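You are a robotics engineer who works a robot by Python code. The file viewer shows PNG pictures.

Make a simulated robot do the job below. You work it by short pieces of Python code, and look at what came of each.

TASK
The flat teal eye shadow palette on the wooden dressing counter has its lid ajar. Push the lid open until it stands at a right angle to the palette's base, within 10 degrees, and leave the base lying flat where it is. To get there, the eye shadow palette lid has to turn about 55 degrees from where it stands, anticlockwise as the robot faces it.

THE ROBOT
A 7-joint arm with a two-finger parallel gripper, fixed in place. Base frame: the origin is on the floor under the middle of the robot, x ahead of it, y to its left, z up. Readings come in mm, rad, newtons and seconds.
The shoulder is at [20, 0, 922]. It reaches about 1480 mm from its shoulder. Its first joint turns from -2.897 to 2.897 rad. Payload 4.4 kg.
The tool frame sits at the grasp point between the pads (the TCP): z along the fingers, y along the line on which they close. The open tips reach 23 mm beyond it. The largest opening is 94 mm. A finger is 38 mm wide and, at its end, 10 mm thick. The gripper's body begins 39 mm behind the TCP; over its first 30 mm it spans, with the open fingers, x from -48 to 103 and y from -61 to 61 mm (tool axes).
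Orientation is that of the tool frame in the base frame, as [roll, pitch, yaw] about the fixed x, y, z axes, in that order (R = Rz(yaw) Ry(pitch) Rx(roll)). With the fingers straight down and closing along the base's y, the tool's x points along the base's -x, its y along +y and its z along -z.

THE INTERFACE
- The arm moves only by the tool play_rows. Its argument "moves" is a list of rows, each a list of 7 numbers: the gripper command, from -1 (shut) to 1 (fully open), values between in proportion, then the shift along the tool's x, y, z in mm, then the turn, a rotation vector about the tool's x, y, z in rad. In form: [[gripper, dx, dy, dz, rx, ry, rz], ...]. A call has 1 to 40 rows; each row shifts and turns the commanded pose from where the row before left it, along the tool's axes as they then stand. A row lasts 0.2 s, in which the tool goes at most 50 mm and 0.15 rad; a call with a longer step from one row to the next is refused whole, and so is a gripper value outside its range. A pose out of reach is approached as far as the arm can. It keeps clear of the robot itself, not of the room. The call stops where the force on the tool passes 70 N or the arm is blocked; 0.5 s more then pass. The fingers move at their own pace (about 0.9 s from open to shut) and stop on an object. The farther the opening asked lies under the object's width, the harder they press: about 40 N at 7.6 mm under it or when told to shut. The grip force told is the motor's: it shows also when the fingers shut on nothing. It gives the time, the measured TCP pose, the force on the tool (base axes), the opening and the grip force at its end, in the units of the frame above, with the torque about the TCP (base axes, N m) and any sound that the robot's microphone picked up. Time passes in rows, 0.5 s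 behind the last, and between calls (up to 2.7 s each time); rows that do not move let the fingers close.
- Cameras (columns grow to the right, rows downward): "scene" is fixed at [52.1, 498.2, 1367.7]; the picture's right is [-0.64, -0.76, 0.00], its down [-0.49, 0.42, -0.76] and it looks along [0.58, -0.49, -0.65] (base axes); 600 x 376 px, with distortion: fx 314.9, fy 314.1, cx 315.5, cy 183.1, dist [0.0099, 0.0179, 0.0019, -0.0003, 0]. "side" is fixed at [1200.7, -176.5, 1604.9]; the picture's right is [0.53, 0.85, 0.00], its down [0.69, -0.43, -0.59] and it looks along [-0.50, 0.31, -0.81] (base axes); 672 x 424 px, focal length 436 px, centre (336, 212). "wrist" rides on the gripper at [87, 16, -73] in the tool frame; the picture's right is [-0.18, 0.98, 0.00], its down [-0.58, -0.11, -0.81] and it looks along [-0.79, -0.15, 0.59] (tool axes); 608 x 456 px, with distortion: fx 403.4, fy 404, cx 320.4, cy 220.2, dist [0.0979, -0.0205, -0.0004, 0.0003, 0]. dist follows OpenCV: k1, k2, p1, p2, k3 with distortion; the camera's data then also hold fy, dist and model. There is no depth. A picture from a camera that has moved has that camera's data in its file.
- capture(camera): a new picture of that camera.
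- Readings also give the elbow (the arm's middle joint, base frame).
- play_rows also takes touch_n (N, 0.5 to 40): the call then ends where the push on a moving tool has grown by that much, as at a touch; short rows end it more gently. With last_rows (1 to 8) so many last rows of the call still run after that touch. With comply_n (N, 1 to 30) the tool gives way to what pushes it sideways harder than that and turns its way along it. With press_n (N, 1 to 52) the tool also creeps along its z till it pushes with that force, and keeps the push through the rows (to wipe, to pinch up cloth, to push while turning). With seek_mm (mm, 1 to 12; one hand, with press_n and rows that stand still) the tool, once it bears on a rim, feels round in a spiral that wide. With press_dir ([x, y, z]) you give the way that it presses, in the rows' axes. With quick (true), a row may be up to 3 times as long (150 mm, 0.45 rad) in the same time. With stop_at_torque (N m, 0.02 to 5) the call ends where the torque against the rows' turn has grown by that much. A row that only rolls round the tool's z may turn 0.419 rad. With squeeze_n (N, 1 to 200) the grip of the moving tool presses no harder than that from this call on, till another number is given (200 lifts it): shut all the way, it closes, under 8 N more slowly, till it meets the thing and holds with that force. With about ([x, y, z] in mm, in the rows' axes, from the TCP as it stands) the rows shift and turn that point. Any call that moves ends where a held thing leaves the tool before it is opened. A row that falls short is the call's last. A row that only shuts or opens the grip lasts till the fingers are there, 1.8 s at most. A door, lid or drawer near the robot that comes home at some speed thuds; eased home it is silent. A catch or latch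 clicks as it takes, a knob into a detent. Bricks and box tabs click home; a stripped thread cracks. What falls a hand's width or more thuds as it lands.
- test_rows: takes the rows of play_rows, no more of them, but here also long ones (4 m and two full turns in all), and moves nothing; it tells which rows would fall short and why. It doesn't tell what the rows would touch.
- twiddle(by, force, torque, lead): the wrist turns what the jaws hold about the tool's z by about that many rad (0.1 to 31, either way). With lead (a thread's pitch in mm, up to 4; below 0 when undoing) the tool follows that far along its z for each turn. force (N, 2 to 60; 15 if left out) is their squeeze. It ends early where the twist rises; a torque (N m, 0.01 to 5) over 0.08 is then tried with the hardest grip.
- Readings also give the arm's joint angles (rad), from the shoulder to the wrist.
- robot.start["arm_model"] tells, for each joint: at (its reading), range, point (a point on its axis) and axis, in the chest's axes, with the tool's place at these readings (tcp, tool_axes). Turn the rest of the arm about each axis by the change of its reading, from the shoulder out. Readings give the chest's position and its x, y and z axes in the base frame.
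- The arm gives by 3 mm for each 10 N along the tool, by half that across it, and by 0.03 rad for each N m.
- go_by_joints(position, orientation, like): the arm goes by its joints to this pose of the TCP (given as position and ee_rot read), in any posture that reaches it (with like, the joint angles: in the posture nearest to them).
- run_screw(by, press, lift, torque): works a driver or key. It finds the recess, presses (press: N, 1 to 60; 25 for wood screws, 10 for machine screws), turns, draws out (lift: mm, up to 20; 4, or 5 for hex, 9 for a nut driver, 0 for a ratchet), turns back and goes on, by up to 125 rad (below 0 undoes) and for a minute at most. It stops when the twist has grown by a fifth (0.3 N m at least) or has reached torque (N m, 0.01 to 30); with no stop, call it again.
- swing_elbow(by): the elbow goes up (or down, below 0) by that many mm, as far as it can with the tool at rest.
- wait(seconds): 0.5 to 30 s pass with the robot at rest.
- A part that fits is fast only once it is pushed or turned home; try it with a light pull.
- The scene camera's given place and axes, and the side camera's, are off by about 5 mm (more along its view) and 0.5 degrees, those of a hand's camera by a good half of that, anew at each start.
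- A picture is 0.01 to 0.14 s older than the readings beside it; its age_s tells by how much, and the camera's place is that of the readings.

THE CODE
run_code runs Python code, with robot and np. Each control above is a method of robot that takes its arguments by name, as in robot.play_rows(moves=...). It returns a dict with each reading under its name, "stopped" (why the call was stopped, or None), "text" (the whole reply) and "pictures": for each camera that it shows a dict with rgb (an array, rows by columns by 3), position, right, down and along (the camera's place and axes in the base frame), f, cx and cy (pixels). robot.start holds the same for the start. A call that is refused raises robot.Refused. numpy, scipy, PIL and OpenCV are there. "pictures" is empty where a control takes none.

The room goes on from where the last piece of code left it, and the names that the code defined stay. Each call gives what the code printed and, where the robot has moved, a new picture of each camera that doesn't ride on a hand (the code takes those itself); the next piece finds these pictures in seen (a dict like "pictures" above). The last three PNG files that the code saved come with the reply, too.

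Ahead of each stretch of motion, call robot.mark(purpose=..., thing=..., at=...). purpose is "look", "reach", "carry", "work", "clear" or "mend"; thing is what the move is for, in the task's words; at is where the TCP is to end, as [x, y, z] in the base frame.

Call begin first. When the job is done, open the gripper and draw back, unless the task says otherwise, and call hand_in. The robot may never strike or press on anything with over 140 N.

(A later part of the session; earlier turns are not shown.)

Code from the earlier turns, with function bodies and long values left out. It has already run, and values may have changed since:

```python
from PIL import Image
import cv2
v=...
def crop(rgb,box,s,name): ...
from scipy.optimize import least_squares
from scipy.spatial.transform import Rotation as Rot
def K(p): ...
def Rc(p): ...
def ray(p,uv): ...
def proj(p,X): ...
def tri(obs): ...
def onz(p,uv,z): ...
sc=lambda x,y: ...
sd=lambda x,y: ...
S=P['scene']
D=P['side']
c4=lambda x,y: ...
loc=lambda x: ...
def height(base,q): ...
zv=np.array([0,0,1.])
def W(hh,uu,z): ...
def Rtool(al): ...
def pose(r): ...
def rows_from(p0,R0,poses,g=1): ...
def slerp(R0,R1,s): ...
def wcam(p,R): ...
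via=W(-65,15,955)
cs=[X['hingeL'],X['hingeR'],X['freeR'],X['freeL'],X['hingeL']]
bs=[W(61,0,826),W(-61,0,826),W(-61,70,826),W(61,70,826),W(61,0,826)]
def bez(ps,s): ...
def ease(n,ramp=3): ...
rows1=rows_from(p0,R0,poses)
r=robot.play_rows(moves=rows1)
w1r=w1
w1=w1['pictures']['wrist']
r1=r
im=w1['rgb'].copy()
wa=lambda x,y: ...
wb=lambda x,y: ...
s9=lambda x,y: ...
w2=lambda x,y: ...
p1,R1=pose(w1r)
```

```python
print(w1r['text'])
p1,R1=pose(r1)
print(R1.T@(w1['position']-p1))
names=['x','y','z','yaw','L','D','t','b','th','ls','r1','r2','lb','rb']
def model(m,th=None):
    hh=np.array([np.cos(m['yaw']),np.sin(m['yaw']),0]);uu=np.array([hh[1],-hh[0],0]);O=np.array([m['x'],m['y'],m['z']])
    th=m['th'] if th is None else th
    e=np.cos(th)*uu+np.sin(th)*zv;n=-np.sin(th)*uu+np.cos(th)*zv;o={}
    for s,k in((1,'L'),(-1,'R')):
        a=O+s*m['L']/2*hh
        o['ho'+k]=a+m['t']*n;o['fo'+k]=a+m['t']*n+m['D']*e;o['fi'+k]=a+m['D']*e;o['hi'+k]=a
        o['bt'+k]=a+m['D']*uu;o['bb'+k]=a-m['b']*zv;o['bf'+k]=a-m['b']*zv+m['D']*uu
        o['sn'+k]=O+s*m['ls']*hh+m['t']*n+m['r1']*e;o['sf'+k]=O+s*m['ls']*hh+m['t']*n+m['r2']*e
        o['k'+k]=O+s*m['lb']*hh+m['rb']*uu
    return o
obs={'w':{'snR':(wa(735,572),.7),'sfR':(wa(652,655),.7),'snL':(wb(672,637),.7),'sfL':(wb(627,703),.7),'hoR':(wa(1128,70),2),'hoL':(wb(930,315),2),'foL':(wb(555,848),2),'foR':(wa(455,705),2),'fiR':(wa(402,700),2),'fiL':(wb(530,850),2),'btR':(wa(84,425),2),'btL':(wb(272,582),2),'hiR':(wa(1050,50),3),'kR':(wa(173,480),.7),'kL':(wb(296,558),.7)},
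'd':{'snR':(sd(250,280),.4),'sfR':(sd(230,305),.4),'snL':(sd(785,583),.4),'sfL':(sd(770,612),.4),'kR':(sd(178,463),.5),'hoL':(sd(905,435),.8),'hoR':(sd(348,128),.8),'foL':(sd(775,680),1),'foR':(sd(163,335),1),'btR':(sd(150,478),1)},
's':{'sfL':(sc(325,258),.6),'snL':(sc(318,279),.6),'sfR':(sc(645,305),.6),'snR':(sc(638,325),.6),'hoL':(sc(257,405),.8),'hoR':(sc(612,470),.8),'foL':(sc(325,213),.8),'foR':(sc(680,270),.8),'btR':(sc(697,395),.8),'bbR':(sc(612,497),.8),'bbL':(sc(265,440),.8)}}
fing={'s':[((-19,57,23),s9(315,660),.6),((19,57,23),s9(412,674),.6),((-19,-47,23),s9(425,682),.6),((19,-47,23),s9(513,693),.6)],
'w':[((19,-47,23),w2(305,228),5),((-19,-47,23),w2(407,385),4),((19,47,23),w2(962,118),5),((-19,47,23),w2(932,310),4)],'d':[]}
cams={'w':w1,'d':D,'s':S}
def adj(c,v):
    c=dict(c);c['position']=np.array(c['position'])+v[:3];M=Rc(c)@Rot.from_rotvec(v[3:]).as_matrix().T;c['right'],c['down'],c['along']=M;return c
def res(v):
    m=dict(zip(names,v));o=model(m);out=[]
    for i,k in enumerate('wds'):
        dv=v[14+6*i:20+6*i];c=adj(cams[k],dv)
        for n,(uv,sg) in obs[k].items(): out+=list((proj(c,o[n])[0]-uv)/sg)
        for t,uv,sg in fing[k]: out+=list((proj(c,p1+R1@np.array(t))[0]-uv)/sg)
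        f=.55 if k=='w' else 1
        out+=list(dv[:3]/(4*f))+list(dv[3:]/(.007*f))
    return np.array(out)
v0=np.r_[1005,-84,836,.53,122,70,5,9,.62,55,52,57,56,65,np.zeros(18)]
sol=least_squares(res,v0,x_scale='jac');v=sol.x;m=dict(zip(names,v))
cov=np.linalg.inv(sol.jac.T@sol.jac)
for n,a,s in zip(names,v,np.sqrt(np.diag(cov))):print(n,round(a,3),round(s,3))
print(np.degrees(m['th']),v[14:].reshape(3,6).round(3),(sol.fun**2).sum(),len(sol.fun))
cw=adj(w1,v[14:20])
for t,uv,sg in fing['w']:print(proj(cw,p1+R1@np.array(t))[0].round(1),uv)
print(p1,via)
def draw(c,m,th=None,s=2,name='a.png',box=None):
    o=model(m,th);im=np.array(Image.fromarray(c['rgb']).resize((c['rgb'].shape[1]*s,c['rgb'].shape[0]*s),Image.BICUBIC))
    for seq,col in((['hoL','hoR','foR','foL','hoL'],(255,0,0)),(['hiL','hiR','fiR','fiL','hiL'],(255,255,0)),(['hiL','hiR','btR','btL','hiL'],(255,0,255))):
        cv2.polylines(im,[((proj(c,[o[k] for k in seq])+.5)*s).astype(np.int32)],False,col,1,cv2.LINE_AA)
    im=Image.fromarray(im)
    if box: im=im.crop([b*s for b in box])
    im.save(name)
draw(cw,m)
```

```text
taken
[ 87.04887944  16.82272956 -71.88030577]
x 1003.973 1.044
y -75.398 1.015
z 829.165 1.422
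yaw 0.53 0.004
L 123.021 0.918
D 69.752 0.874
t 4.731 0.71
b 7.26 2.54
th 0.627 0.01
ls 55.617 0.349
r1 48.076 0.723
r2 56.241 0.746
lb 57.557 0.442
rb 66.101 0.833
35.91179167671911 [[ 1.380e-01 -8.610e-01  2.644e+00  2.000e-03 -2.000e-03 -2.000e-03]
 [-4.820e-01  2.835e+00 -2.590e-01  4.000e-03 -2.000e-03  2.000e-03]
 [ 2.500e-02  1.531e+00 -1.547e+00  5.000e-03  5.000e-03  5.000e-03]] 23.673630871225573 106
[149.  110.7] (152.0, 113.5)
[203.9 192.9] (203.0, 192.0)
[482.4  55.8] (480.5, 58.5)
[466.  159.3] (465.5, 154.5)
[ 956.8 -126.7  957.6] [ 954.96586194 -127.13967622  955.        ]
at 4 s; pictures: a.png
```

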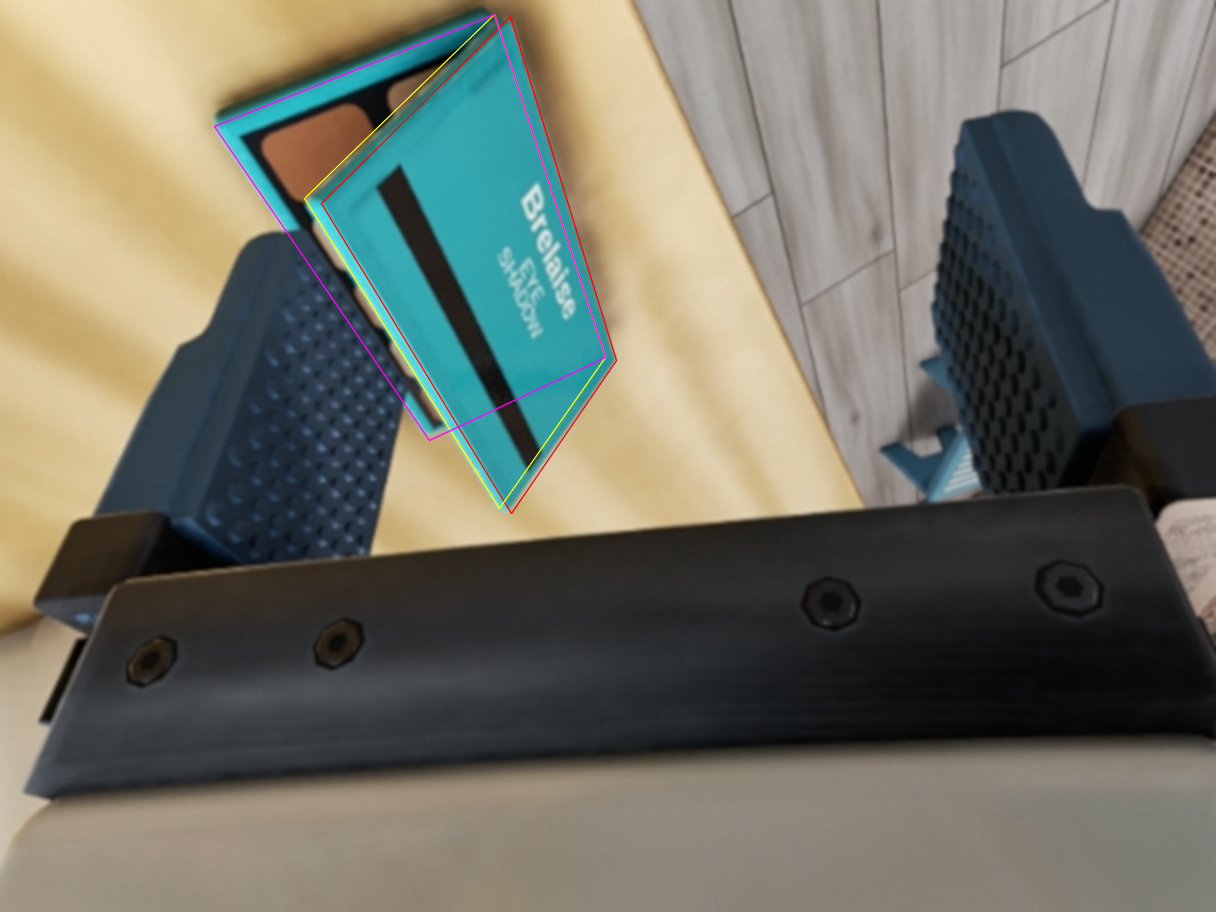

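```python
h=np.array([np.cos(m['yaw']),np.sin(m['yaw']),0]);u=np.array([h[1],-h[0],0]);H0=np.array([m['x'],m['y'],m['z']])
def push_pose(th,al,d,gap=0,O=None):
    O=H0 if O is None else O
    R=Rtool(al);t=np.radians(th);E=O+m['D']*(np.cos(t)*u+np.sin(t)*zv)
    return E-gap*R[:,1]-R@np.array([0,-47,23-d]),R
pp,Rp=push_pose(36,25,14,6)
ctrl=pp-Rp[:,2]*52-Rp[:,1]*6
poses=[(bez([p1,ctrl,pp],s),slerp(R1,Rp,s)) for s in ease(8,2.5)]
for q,Q in poses: print(loc(q),loc(q+Q@np.array([0,-47,23])),'wrist',loc(q-177*Q[:,2]))
rows2=rows_from(p1,R1,poses)
robot.mark(purpose="reach",thing="eye shadow palette lid",at=pp.round().tolist())
r2=robot.play_rows(moves=rows2);print(r2['text'],pp)
wc2=robot.capture(camera='wrist')['pictures']['wrist']
p2,R2=pose(r2)
def wadj(c,R):
    dv=v[14:20];T=R@R1.T;return adj(c,np.r_[T@dv[:3],T@dv[3:]])
draw(wadj(wc2,R2),m)
```

```text
[-61.  23. 956.] [-61.  56. 915.] wrist [ -62.   98. 1116.]
[-48.  28. 952.] [-48.  61. 911.] wrist [ -48.  103. 1112.]
[-30.  34. 943.] [-30.  67. 903.] wrist [ -30.  109. 1104.]
[-17.  36. 933.] [-16.  69. 893.] wrist [ -17.  111. 1094.]
[ -7.  35. 922.] [ -7.  68. 881.] wrist [  -7.  110. 1082.]
[ -2.  30. 909.] [ -1.  63. 868.] wrist [  -2.  105. 1069.]
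[ -0.  25. 899.] [ -0.  58. 859.] wrist [  -0.  100. 1060.]
[  0.  23. 896.] [  0.  56. 855.] wrist [   0.   98. 1056.]
clock: 6.0
position: [1016.4, -95.3, 893.5]
ee_rot: [2.708, -0.007, -2.614]
ft_force: [-0.5, 0.1, -0.3]
moment: [-0.02, -0.02, 0.02]
finger_gap: 94.1
grasp_force: 0.1
joint angles: [0.154, 0.642, 0.274, 1.244, 0.344, 1.286, -0.827]
elbow: [516.0, -75.5, 1360.4]
joints allow a turn about the tool's z of: [3.84, -2.094]
chest position: [-0.1, 0.0, 921.8]
chest axes: [[1.0, 0.0, 0.0], [0.0, 1.0, 0.0], [0.0, 0.0, 1.0]] [1015.63936099  -95.30756466  895.64798973]
at 6 s; pictures: scene, side, a.png
```

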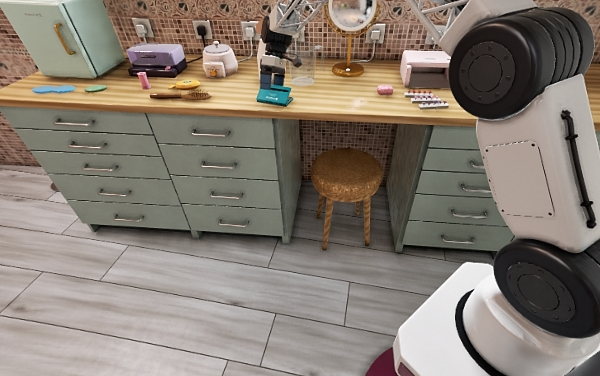

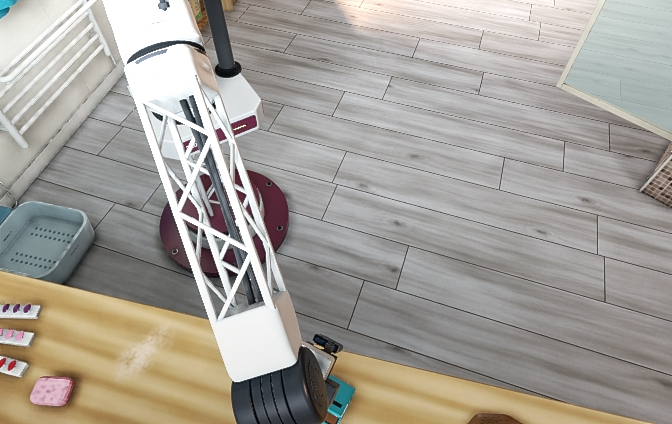

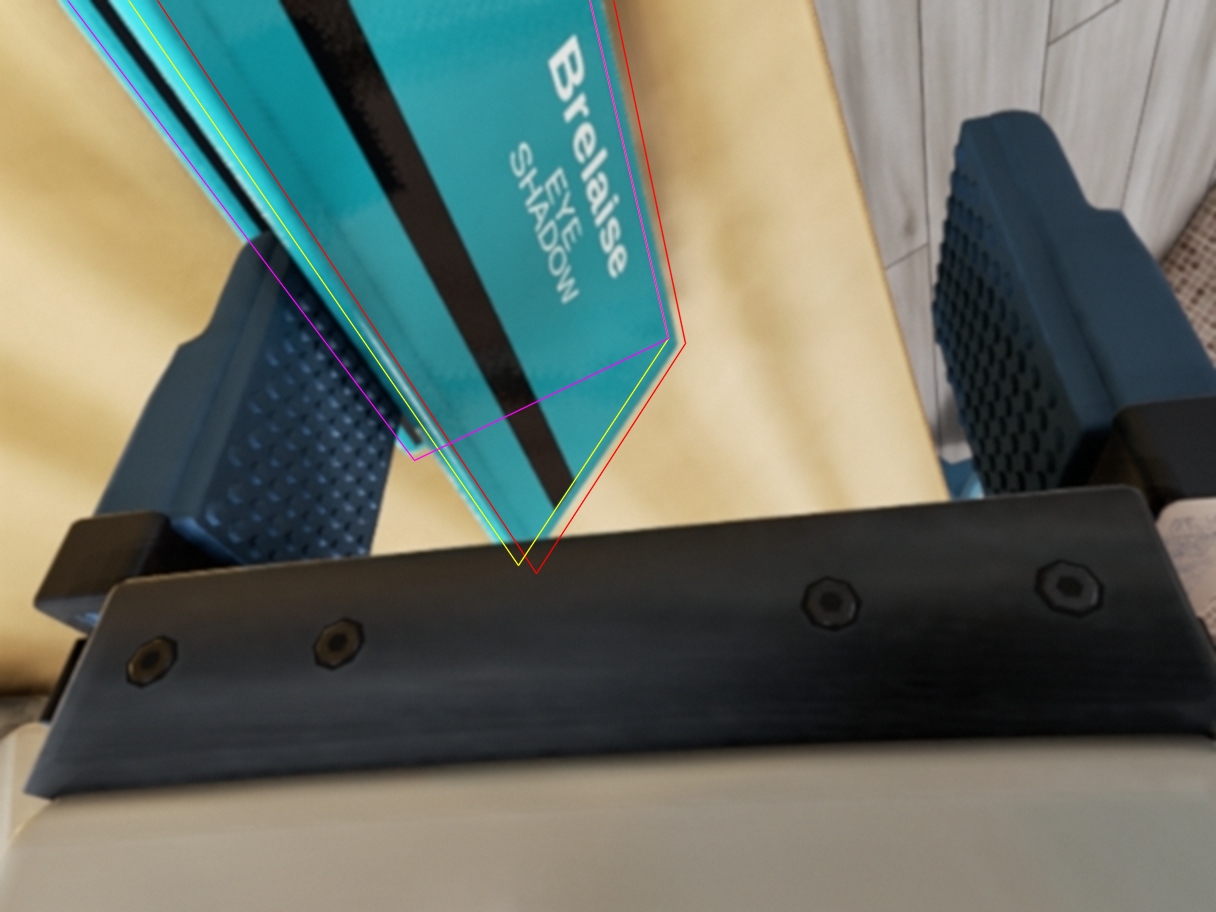

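```python
crop(wc2['rgb'],(180,140,360,280),7,'a.png')
crop(wc2['rgb'],(20,0,340,170),4,'b.png')
crop(w1['rgb'],(230,80,310,180),10,'c.png')
sc2=seen['scene'];sd2=seen['side']
print(R2.T@(wc2['position']-p2))
```

```text
[ 87.86307407  14.93463527 -71.42133353]
at 6 s; pictures: a.png, b.png, c.png
```

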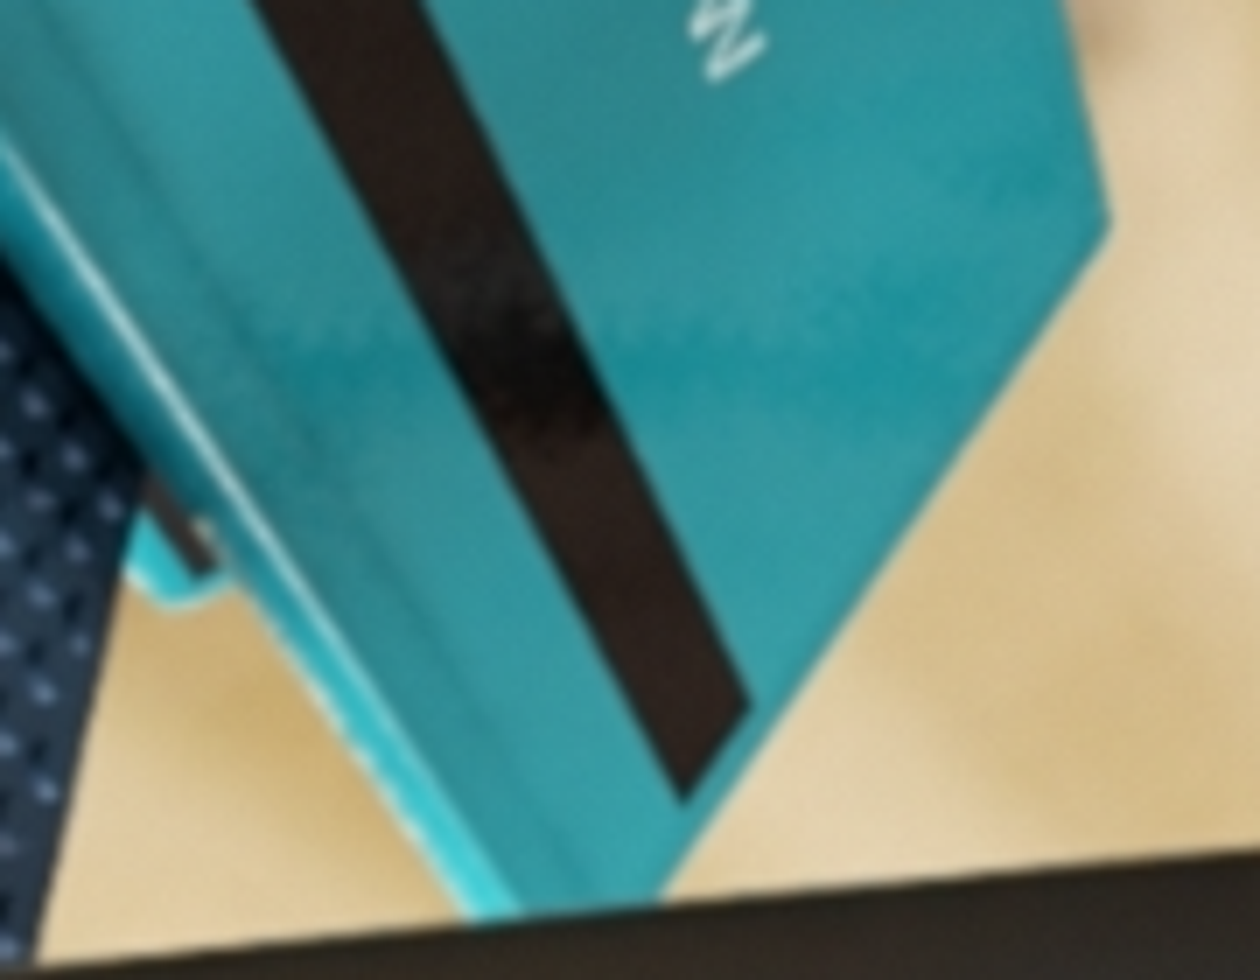

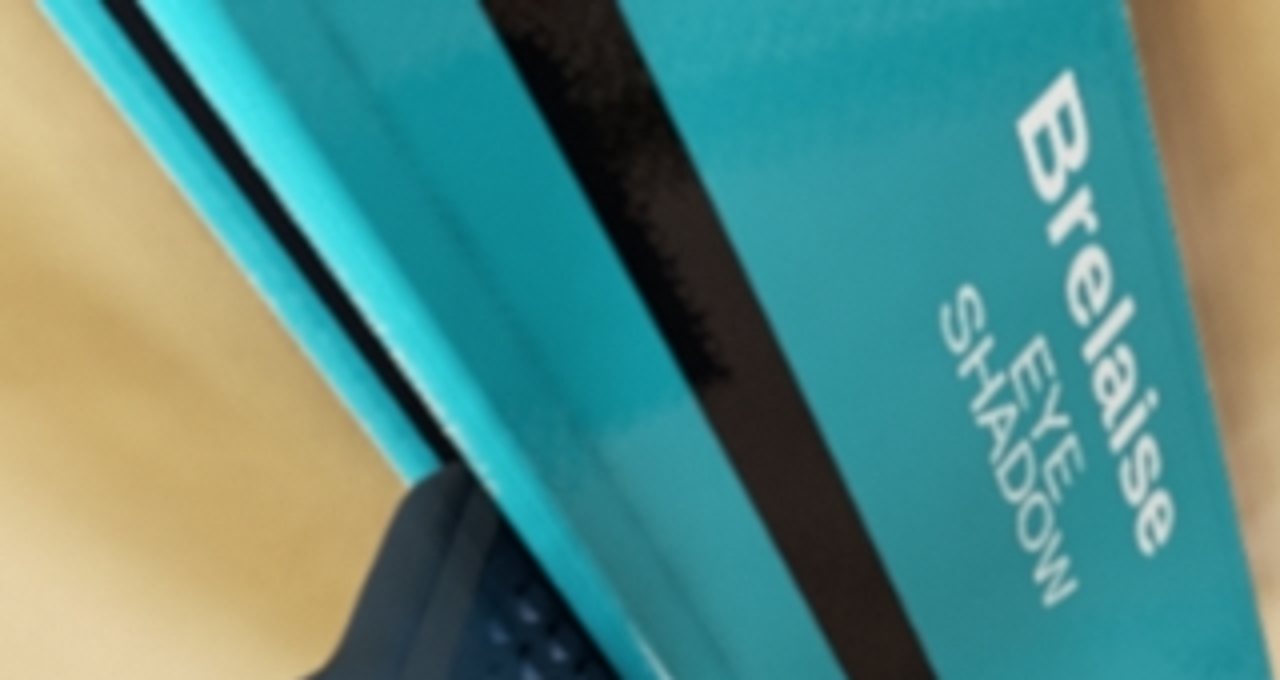

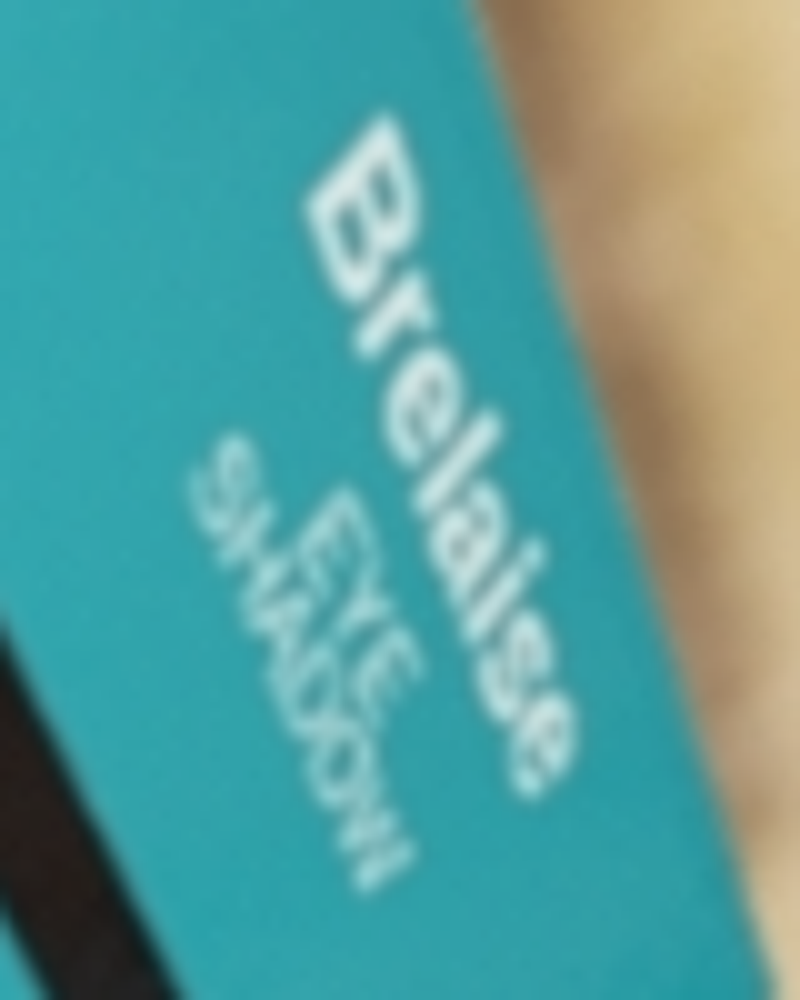

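```python
def arc(th):
    s=(th-36)/54
    return push_pose(th,25*(1-s)+2*s,np.interp(th,[36,60,90],[14,11,11]))
poses=[push_pose(36,25,14,3),push_pose(36,25,14,0)]+[arc(t) for t in (39,42.5,46,49.5,53,56.5,59,60)]
ps=(p2+pp)/2
rows3=rows_from(ps,Rp,poses);print(np.round(rows3,2))
robot.mark(purpose="work",thing="eye shadow palette lid",at=poses[-1][0].round().tolist())
r3=robot.play_rows(moves=rows3,touch_n=6);print(r3['text'],poses[-1][0])
wc3=robot.capture(camera='wrist')['pictures']['wrist'];p3,R3=pose(r3)
draw(wadj(wc3,R3),m,np.radians(60))
s3=robot.capture(camera='scene')['pictures']['scene']
draw(adj(s3,v[26:32]),m,np.radians(60),s=10,name='b.png',box=(235,50,315,115))
```

```text
[[ 1.    0.33  3.63 -0.89  0.    0.    0.  ]
 [ 1.   -0.    3.   -0.    0.    0.    0.  ]
 [ 1.   -0.    3.44 -1.01  0.02 -0.   -0.  ]
 [ 1.    0.    4.08 -1.05  0.03  0.    0.  ]
 [ 1.    0.    4.16 -0.91  0.03  0.    0.  ]
 [ 1.    0.    4.23 -0.77  0.03 -0.   -0.  ]
 [ 1.   -0.    4.29 -0.63  0.03  0.    0.  ]
 [ 1.    0.    4.35 -0.49  0.03 -0.    0.  ]
 [ 1.   -0.    3.14 -0.27  0.02 -0.    0.  ]
 [ 1.   -0.    1.26 -0.1   0.01  0.    0.  ]]
clock: 8.4
position: [998.7, -68.4, 910.0]
ee_rot: [2.883, -0.001, -2.617]
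ft_force: [0.2, -0.2, 0.1]
moment: [0.01, 0.04, 0.01]
finger_gap: 94.1
grasp_force: 0.0
joint angles: [0.106, 0.557, 0.297, 1.318, 0.23, 1.136, -0.747]
elbow: [485.4, -48.9, 1394.7]
joints allow a turn about the tool's z of: [3.665, -2.269]
chest position: [-0.1, 0.0, 921.8]
chest axes: [[1.0, 0.0, 0.0], [0.0, 1.0, 0.0], [0.0, 0.0, 1.0]] [1000.1772836   -68.9200197   913.16303095]
at 8 s; pictures: scene, side, a.png, b.png
```

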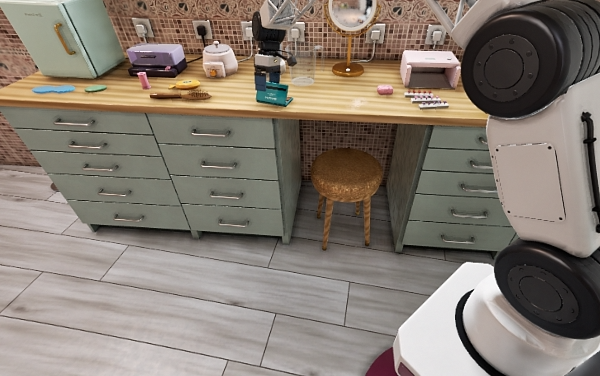

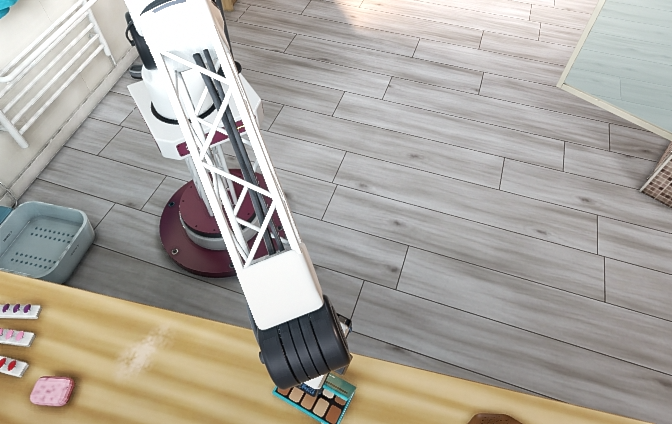

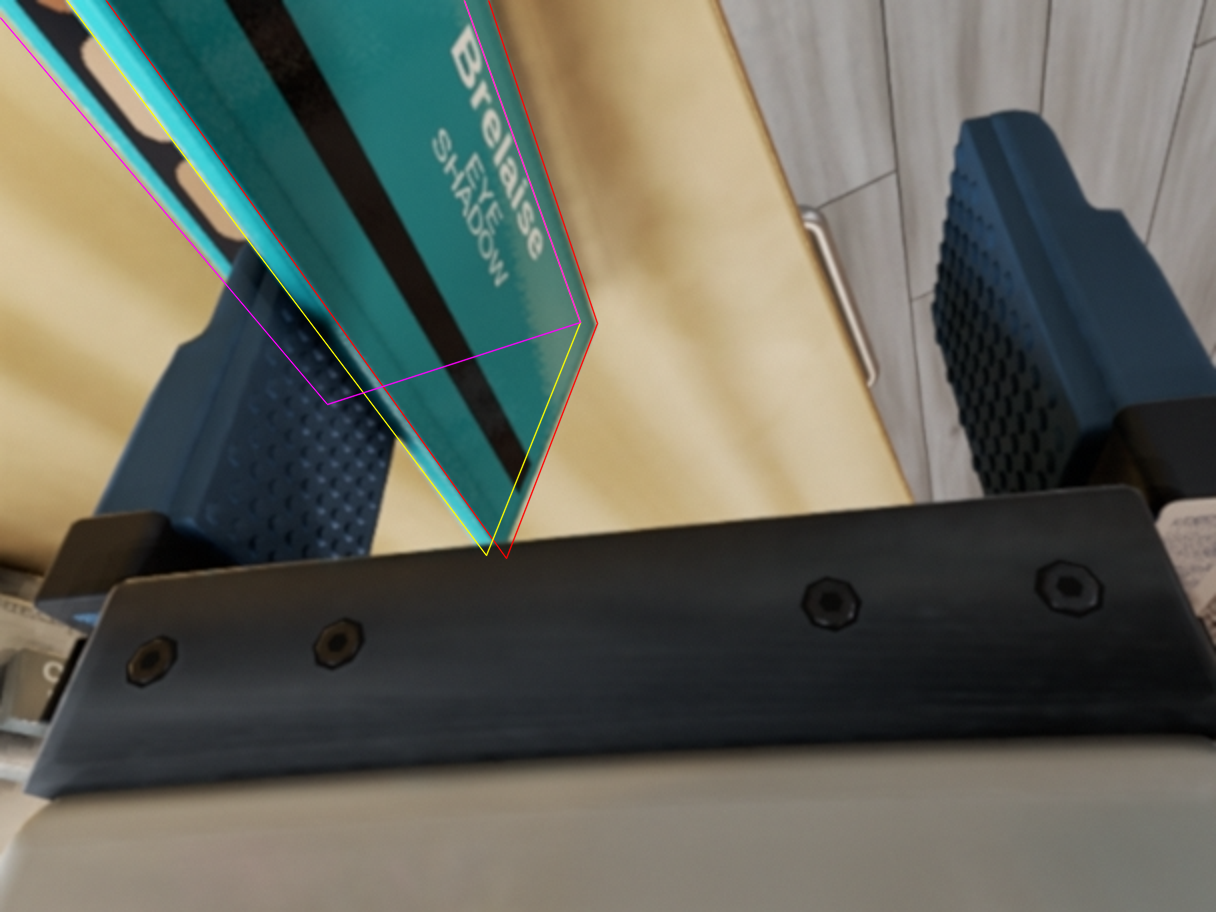

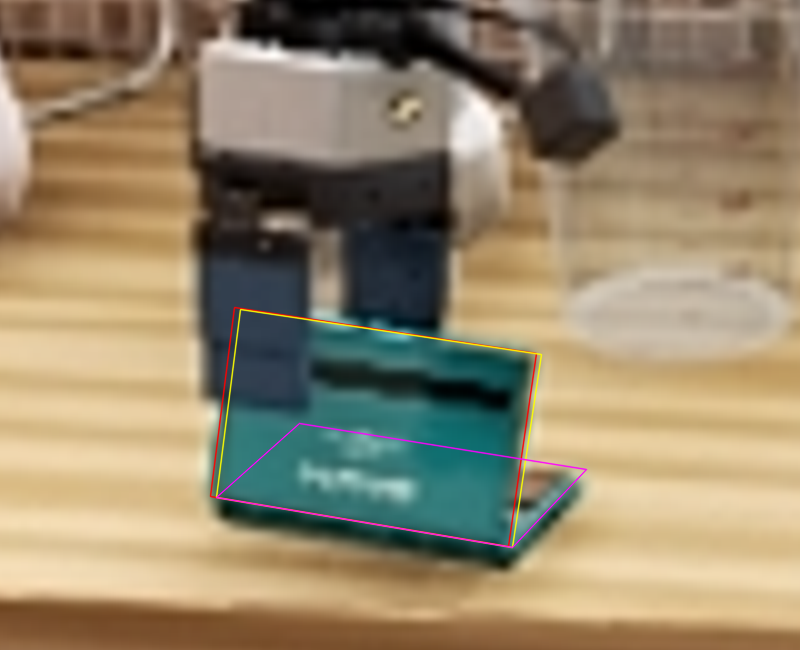

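```python
pc,Rcmd=poses[-1]
poses=[arc(t) for t in (62,65.5,69,72.5,76,79.5,83,86,88.5,90)]
rows4=rows_from((p3+pc)/2,Rcmd,poses)
robot.mark(purpose="work",thing="eye shadow palette lid",at=poses[-1][0].round().tolist())
r4=robot.play_rows(moves=rows4,touch_n=6);print(r4['text'],poses[-1][0])
wc4=robot.capture(camera='wrist')['pictures']['wrist'];p4,R4=pose(r4)
draw(wadj(wc4,R4),m,np.radians(90))
s4=robot.capture(camera='scene')['pictures']['scene']
draw(adj(s4,v[26:32]),m,np.radians(90),s=10,name='b.png',box=(235,50,315,115))
d4=robot.capture(camera='side')['pictures']['side']
draw(adj(d4,v[20:26]),m,np.radians(90),s=8,name='c.png',box=(255,330,375,424))
```

```text
clock: 10.7
position: [980.9, -36.1, 910.8]
ee_rot: [3.104, -0.004, -2.616]
ft_force: [-0.9, -0.2, -0.3]
moment: [-0.03, 0.02, 0.05]
finger_gap: 94.1
grasp_force: 0.1
joint angles: [0.044, 0.48, 0.332, 1.396, 0.037, 0.958, -0.59]
elbow: [452.6, -19.0, 1418.5]
joints allow a turn about the tool's z of: [3.491, -2.269]
chest position: [-0.1, 0.0, 921.8]
chest axes: [[1.0, -0.0001, 0.0], [0.0001, 1.0, 0.0], [0.0, 0.0, 1.0]] [980.43813307 -35.23323174 912.54957923]
at 11 s; pictures: scene, side, a.png, b.png, c.png
```

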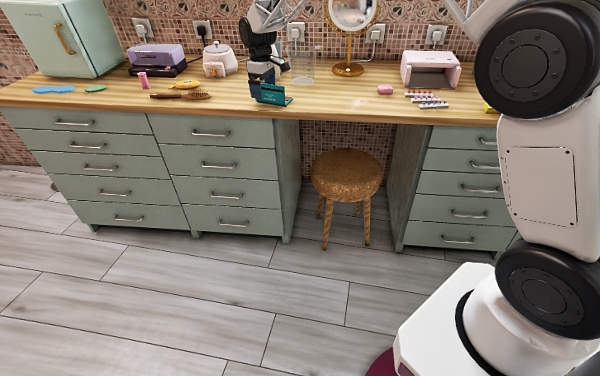

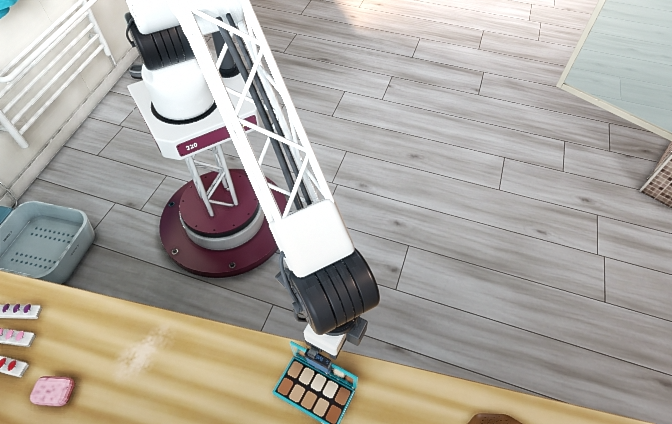

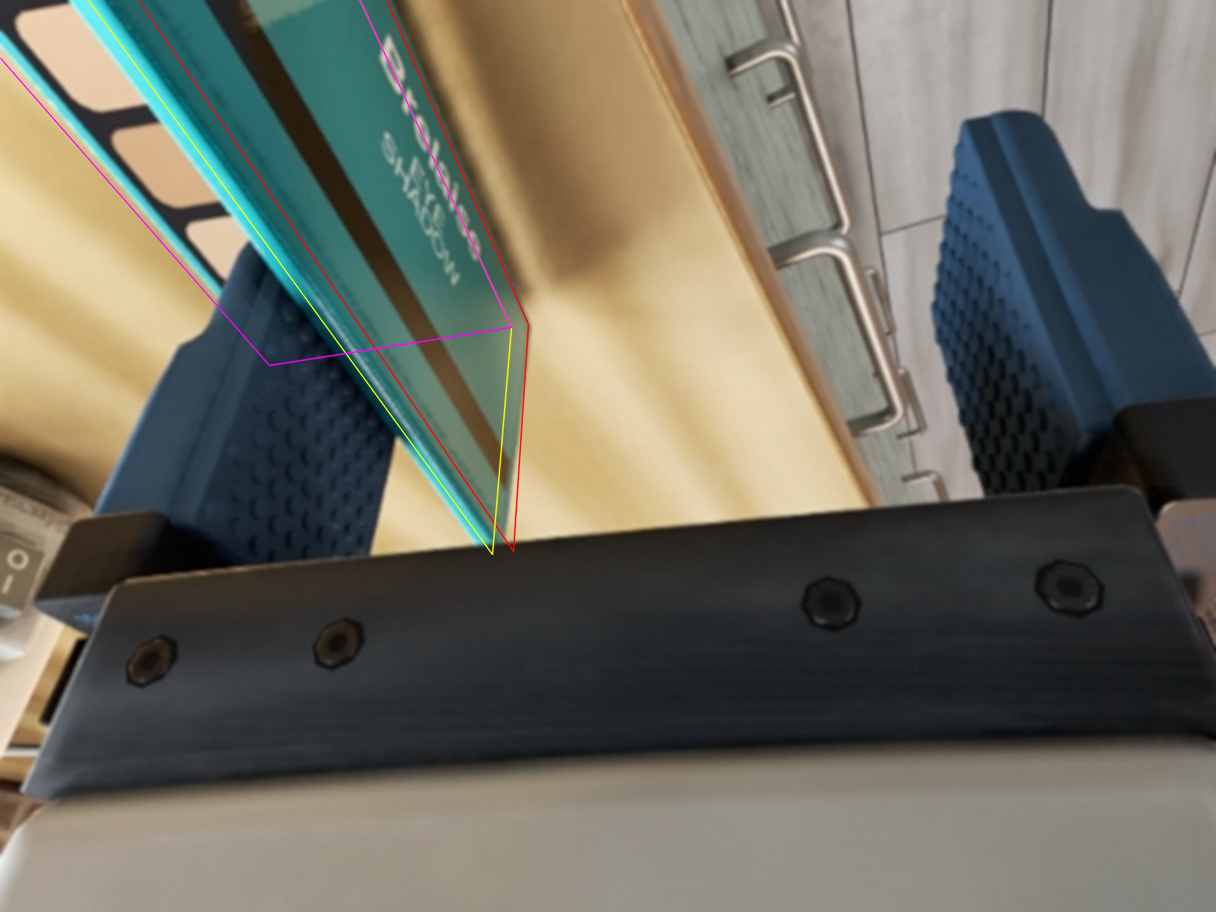

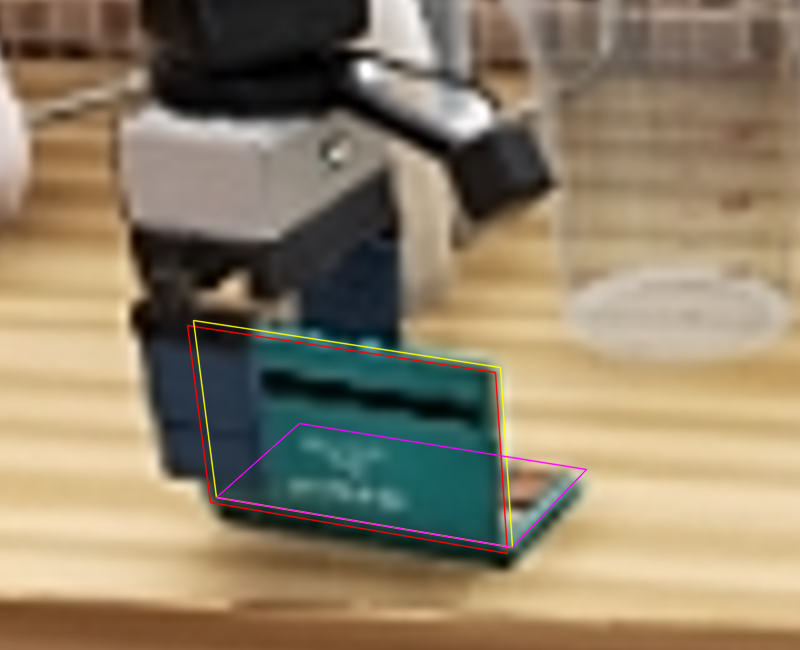

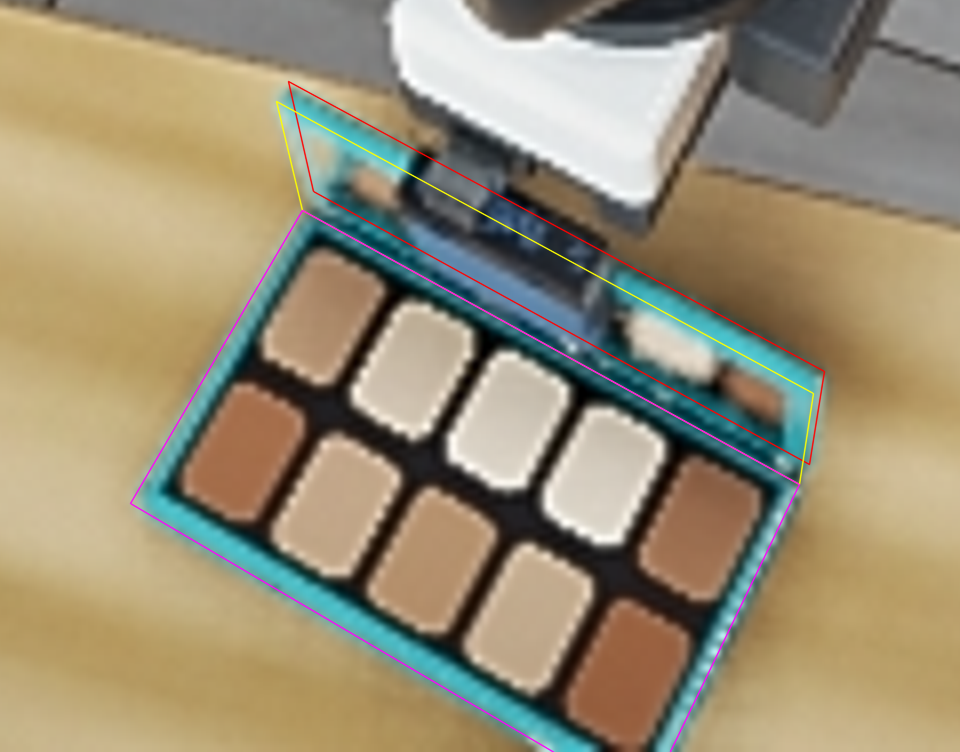

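```python
pc,Rcmd=poses[-1];ps=(p4+pc)/2
offs=[(3,0.5),(8,4),(11,14),(11,34),(7,62),(-2,92),(-14,118),(-24,134),(-28,140)]
poses5=[(ps+a*u+b*zv,Rcmd) for a,b in offs]
robot.mark(purpose="clear",thing="eye shadow palette lid",at=poses5[-1][0].round().tolist())
r5=robot.play_rows(moves=rows_from(ps,Rcmd,poses5));print(r5['text'])
s5=robot.capture(camera='scene')['pictures']['scene'];d5=robot.capture(camera='side')['pictures']['side'];wc5=robot.capture(camera='wrist')['pictures']['wrist']
draw(wadj(wc5,pose(r5)[1]),m,np.radians(90))
draw(adj(s5,v[26:32]),m,np.radians(90),s=10,name='b.png',box=(235,50,315,115))
draw(adj(d5,v[20:26]),m,np.radians(90),s=8,name='c.png',box=(255,330,375,424))
for t in (80,85,90,95,100):
    o=model(m,np.radians(t));print(t,((proj(adj(d5,v[20:26]),[o['foR'],o['foL']])+.5-[255,330])*8).round().tolist(),((proj(adj(s5,v[26:32]),[o['fiL'],o['fiR']])+.5-[235,50])*10).round().tolist())
```

```text
clock: 13.0
position: [967.3, -11.4, 1051.8]
ee_rot: [3.106, -0.002, -2.616]
ft_force: [0.2, 0.0, 0.4]
moment: [0.02, 0.0, 0.01]
finger_gap: 94.1
grasp_force: 0.0
joint angles: [0.017, 0.389, 0.272, 1.389, 0.033, 1.114, -0.559]
elbow: [393.7, -8.8, 1472.5]
joints allow a turn about the tool's z of: [3.491, -2.443]
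chest position: [-0.1, 0.0, 921.8]
chest axes: [[1.0, 0.0, 0.0], [0.0, 1.0, 0.0], [0.0, 0.0, 1.0]]
80 [[257.0, 134.0], [797.0, 429.0]] [[209.0, 311.0], [515.0, 357.0]]
85 [[273.0, 107.0], [811.0, 399.0]] [[201.0, 315.0], [508.0, 362.0]]
90 [[289.0, 82.0], [824.0, 371.0]] [[193.0, 320.0], [501.0, 368.0]]
95 [[304.0, 58.0], [838.0, 344.0]] [[185.0, 327.0], [494.0, 375.0]]
100 [[320.0, 35.0], [851.0, 319.0]] [[178.0, 336.0], [487.0, 384.0]]
at 13 s; pictures: scene, side, a.png, b.png, c.png
```

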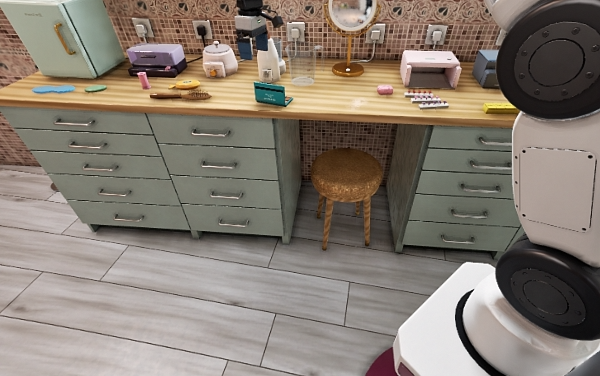

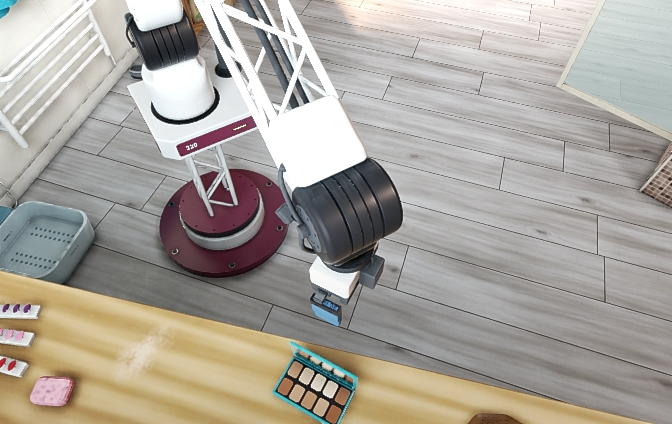

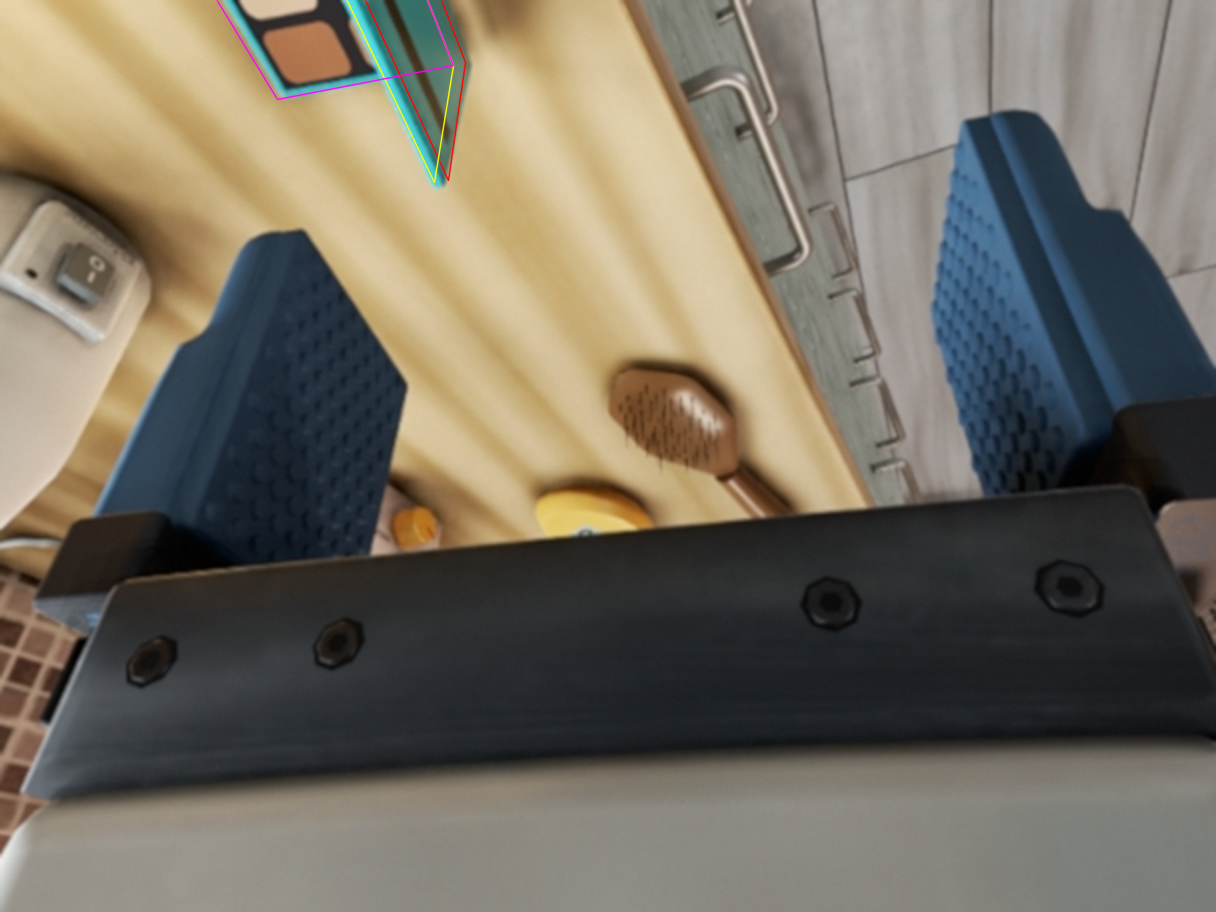

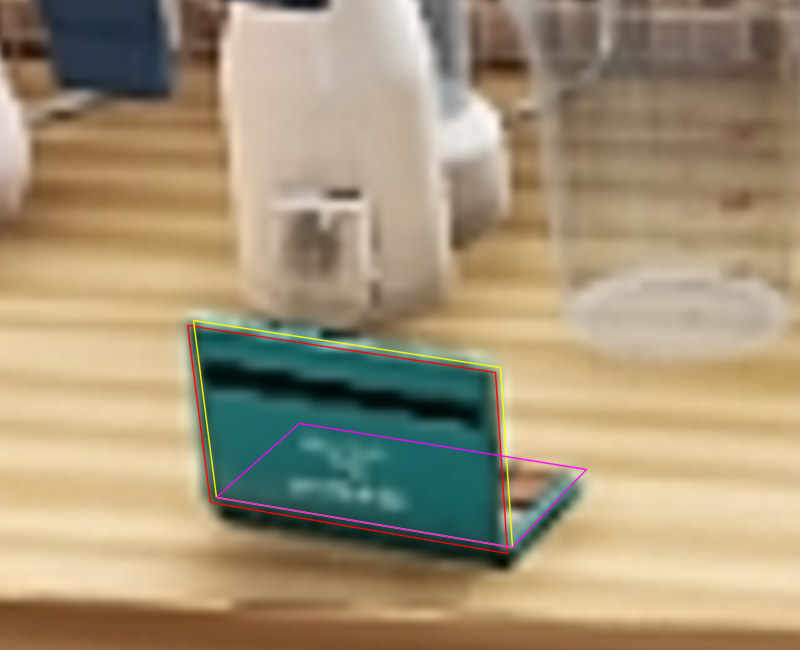

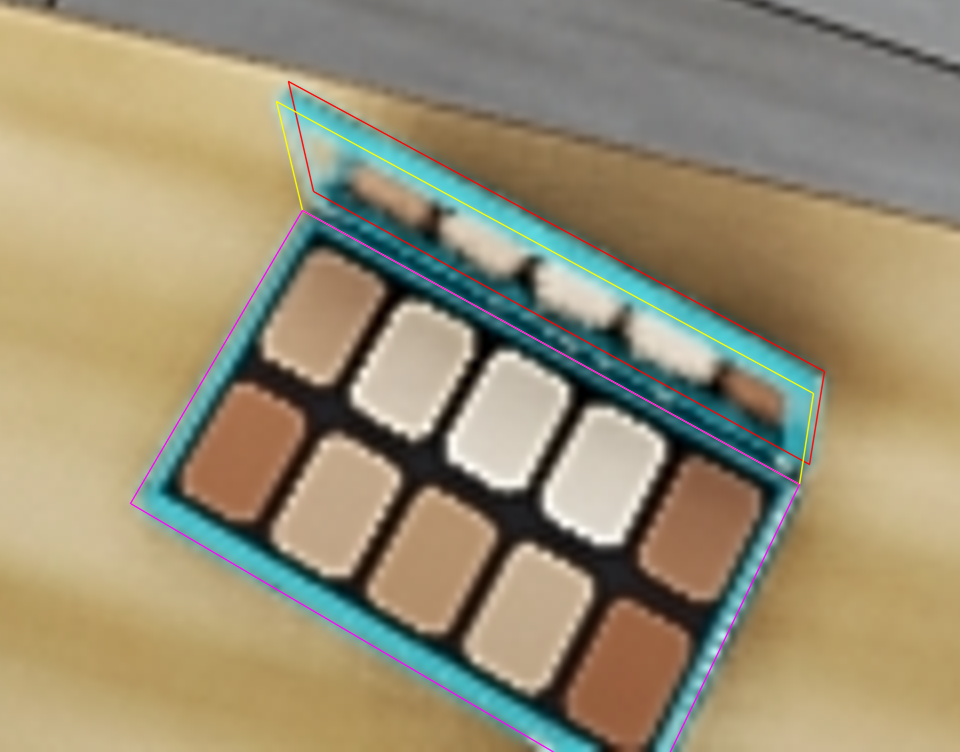

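Request:
hand_in()

```text
Handed in.
```

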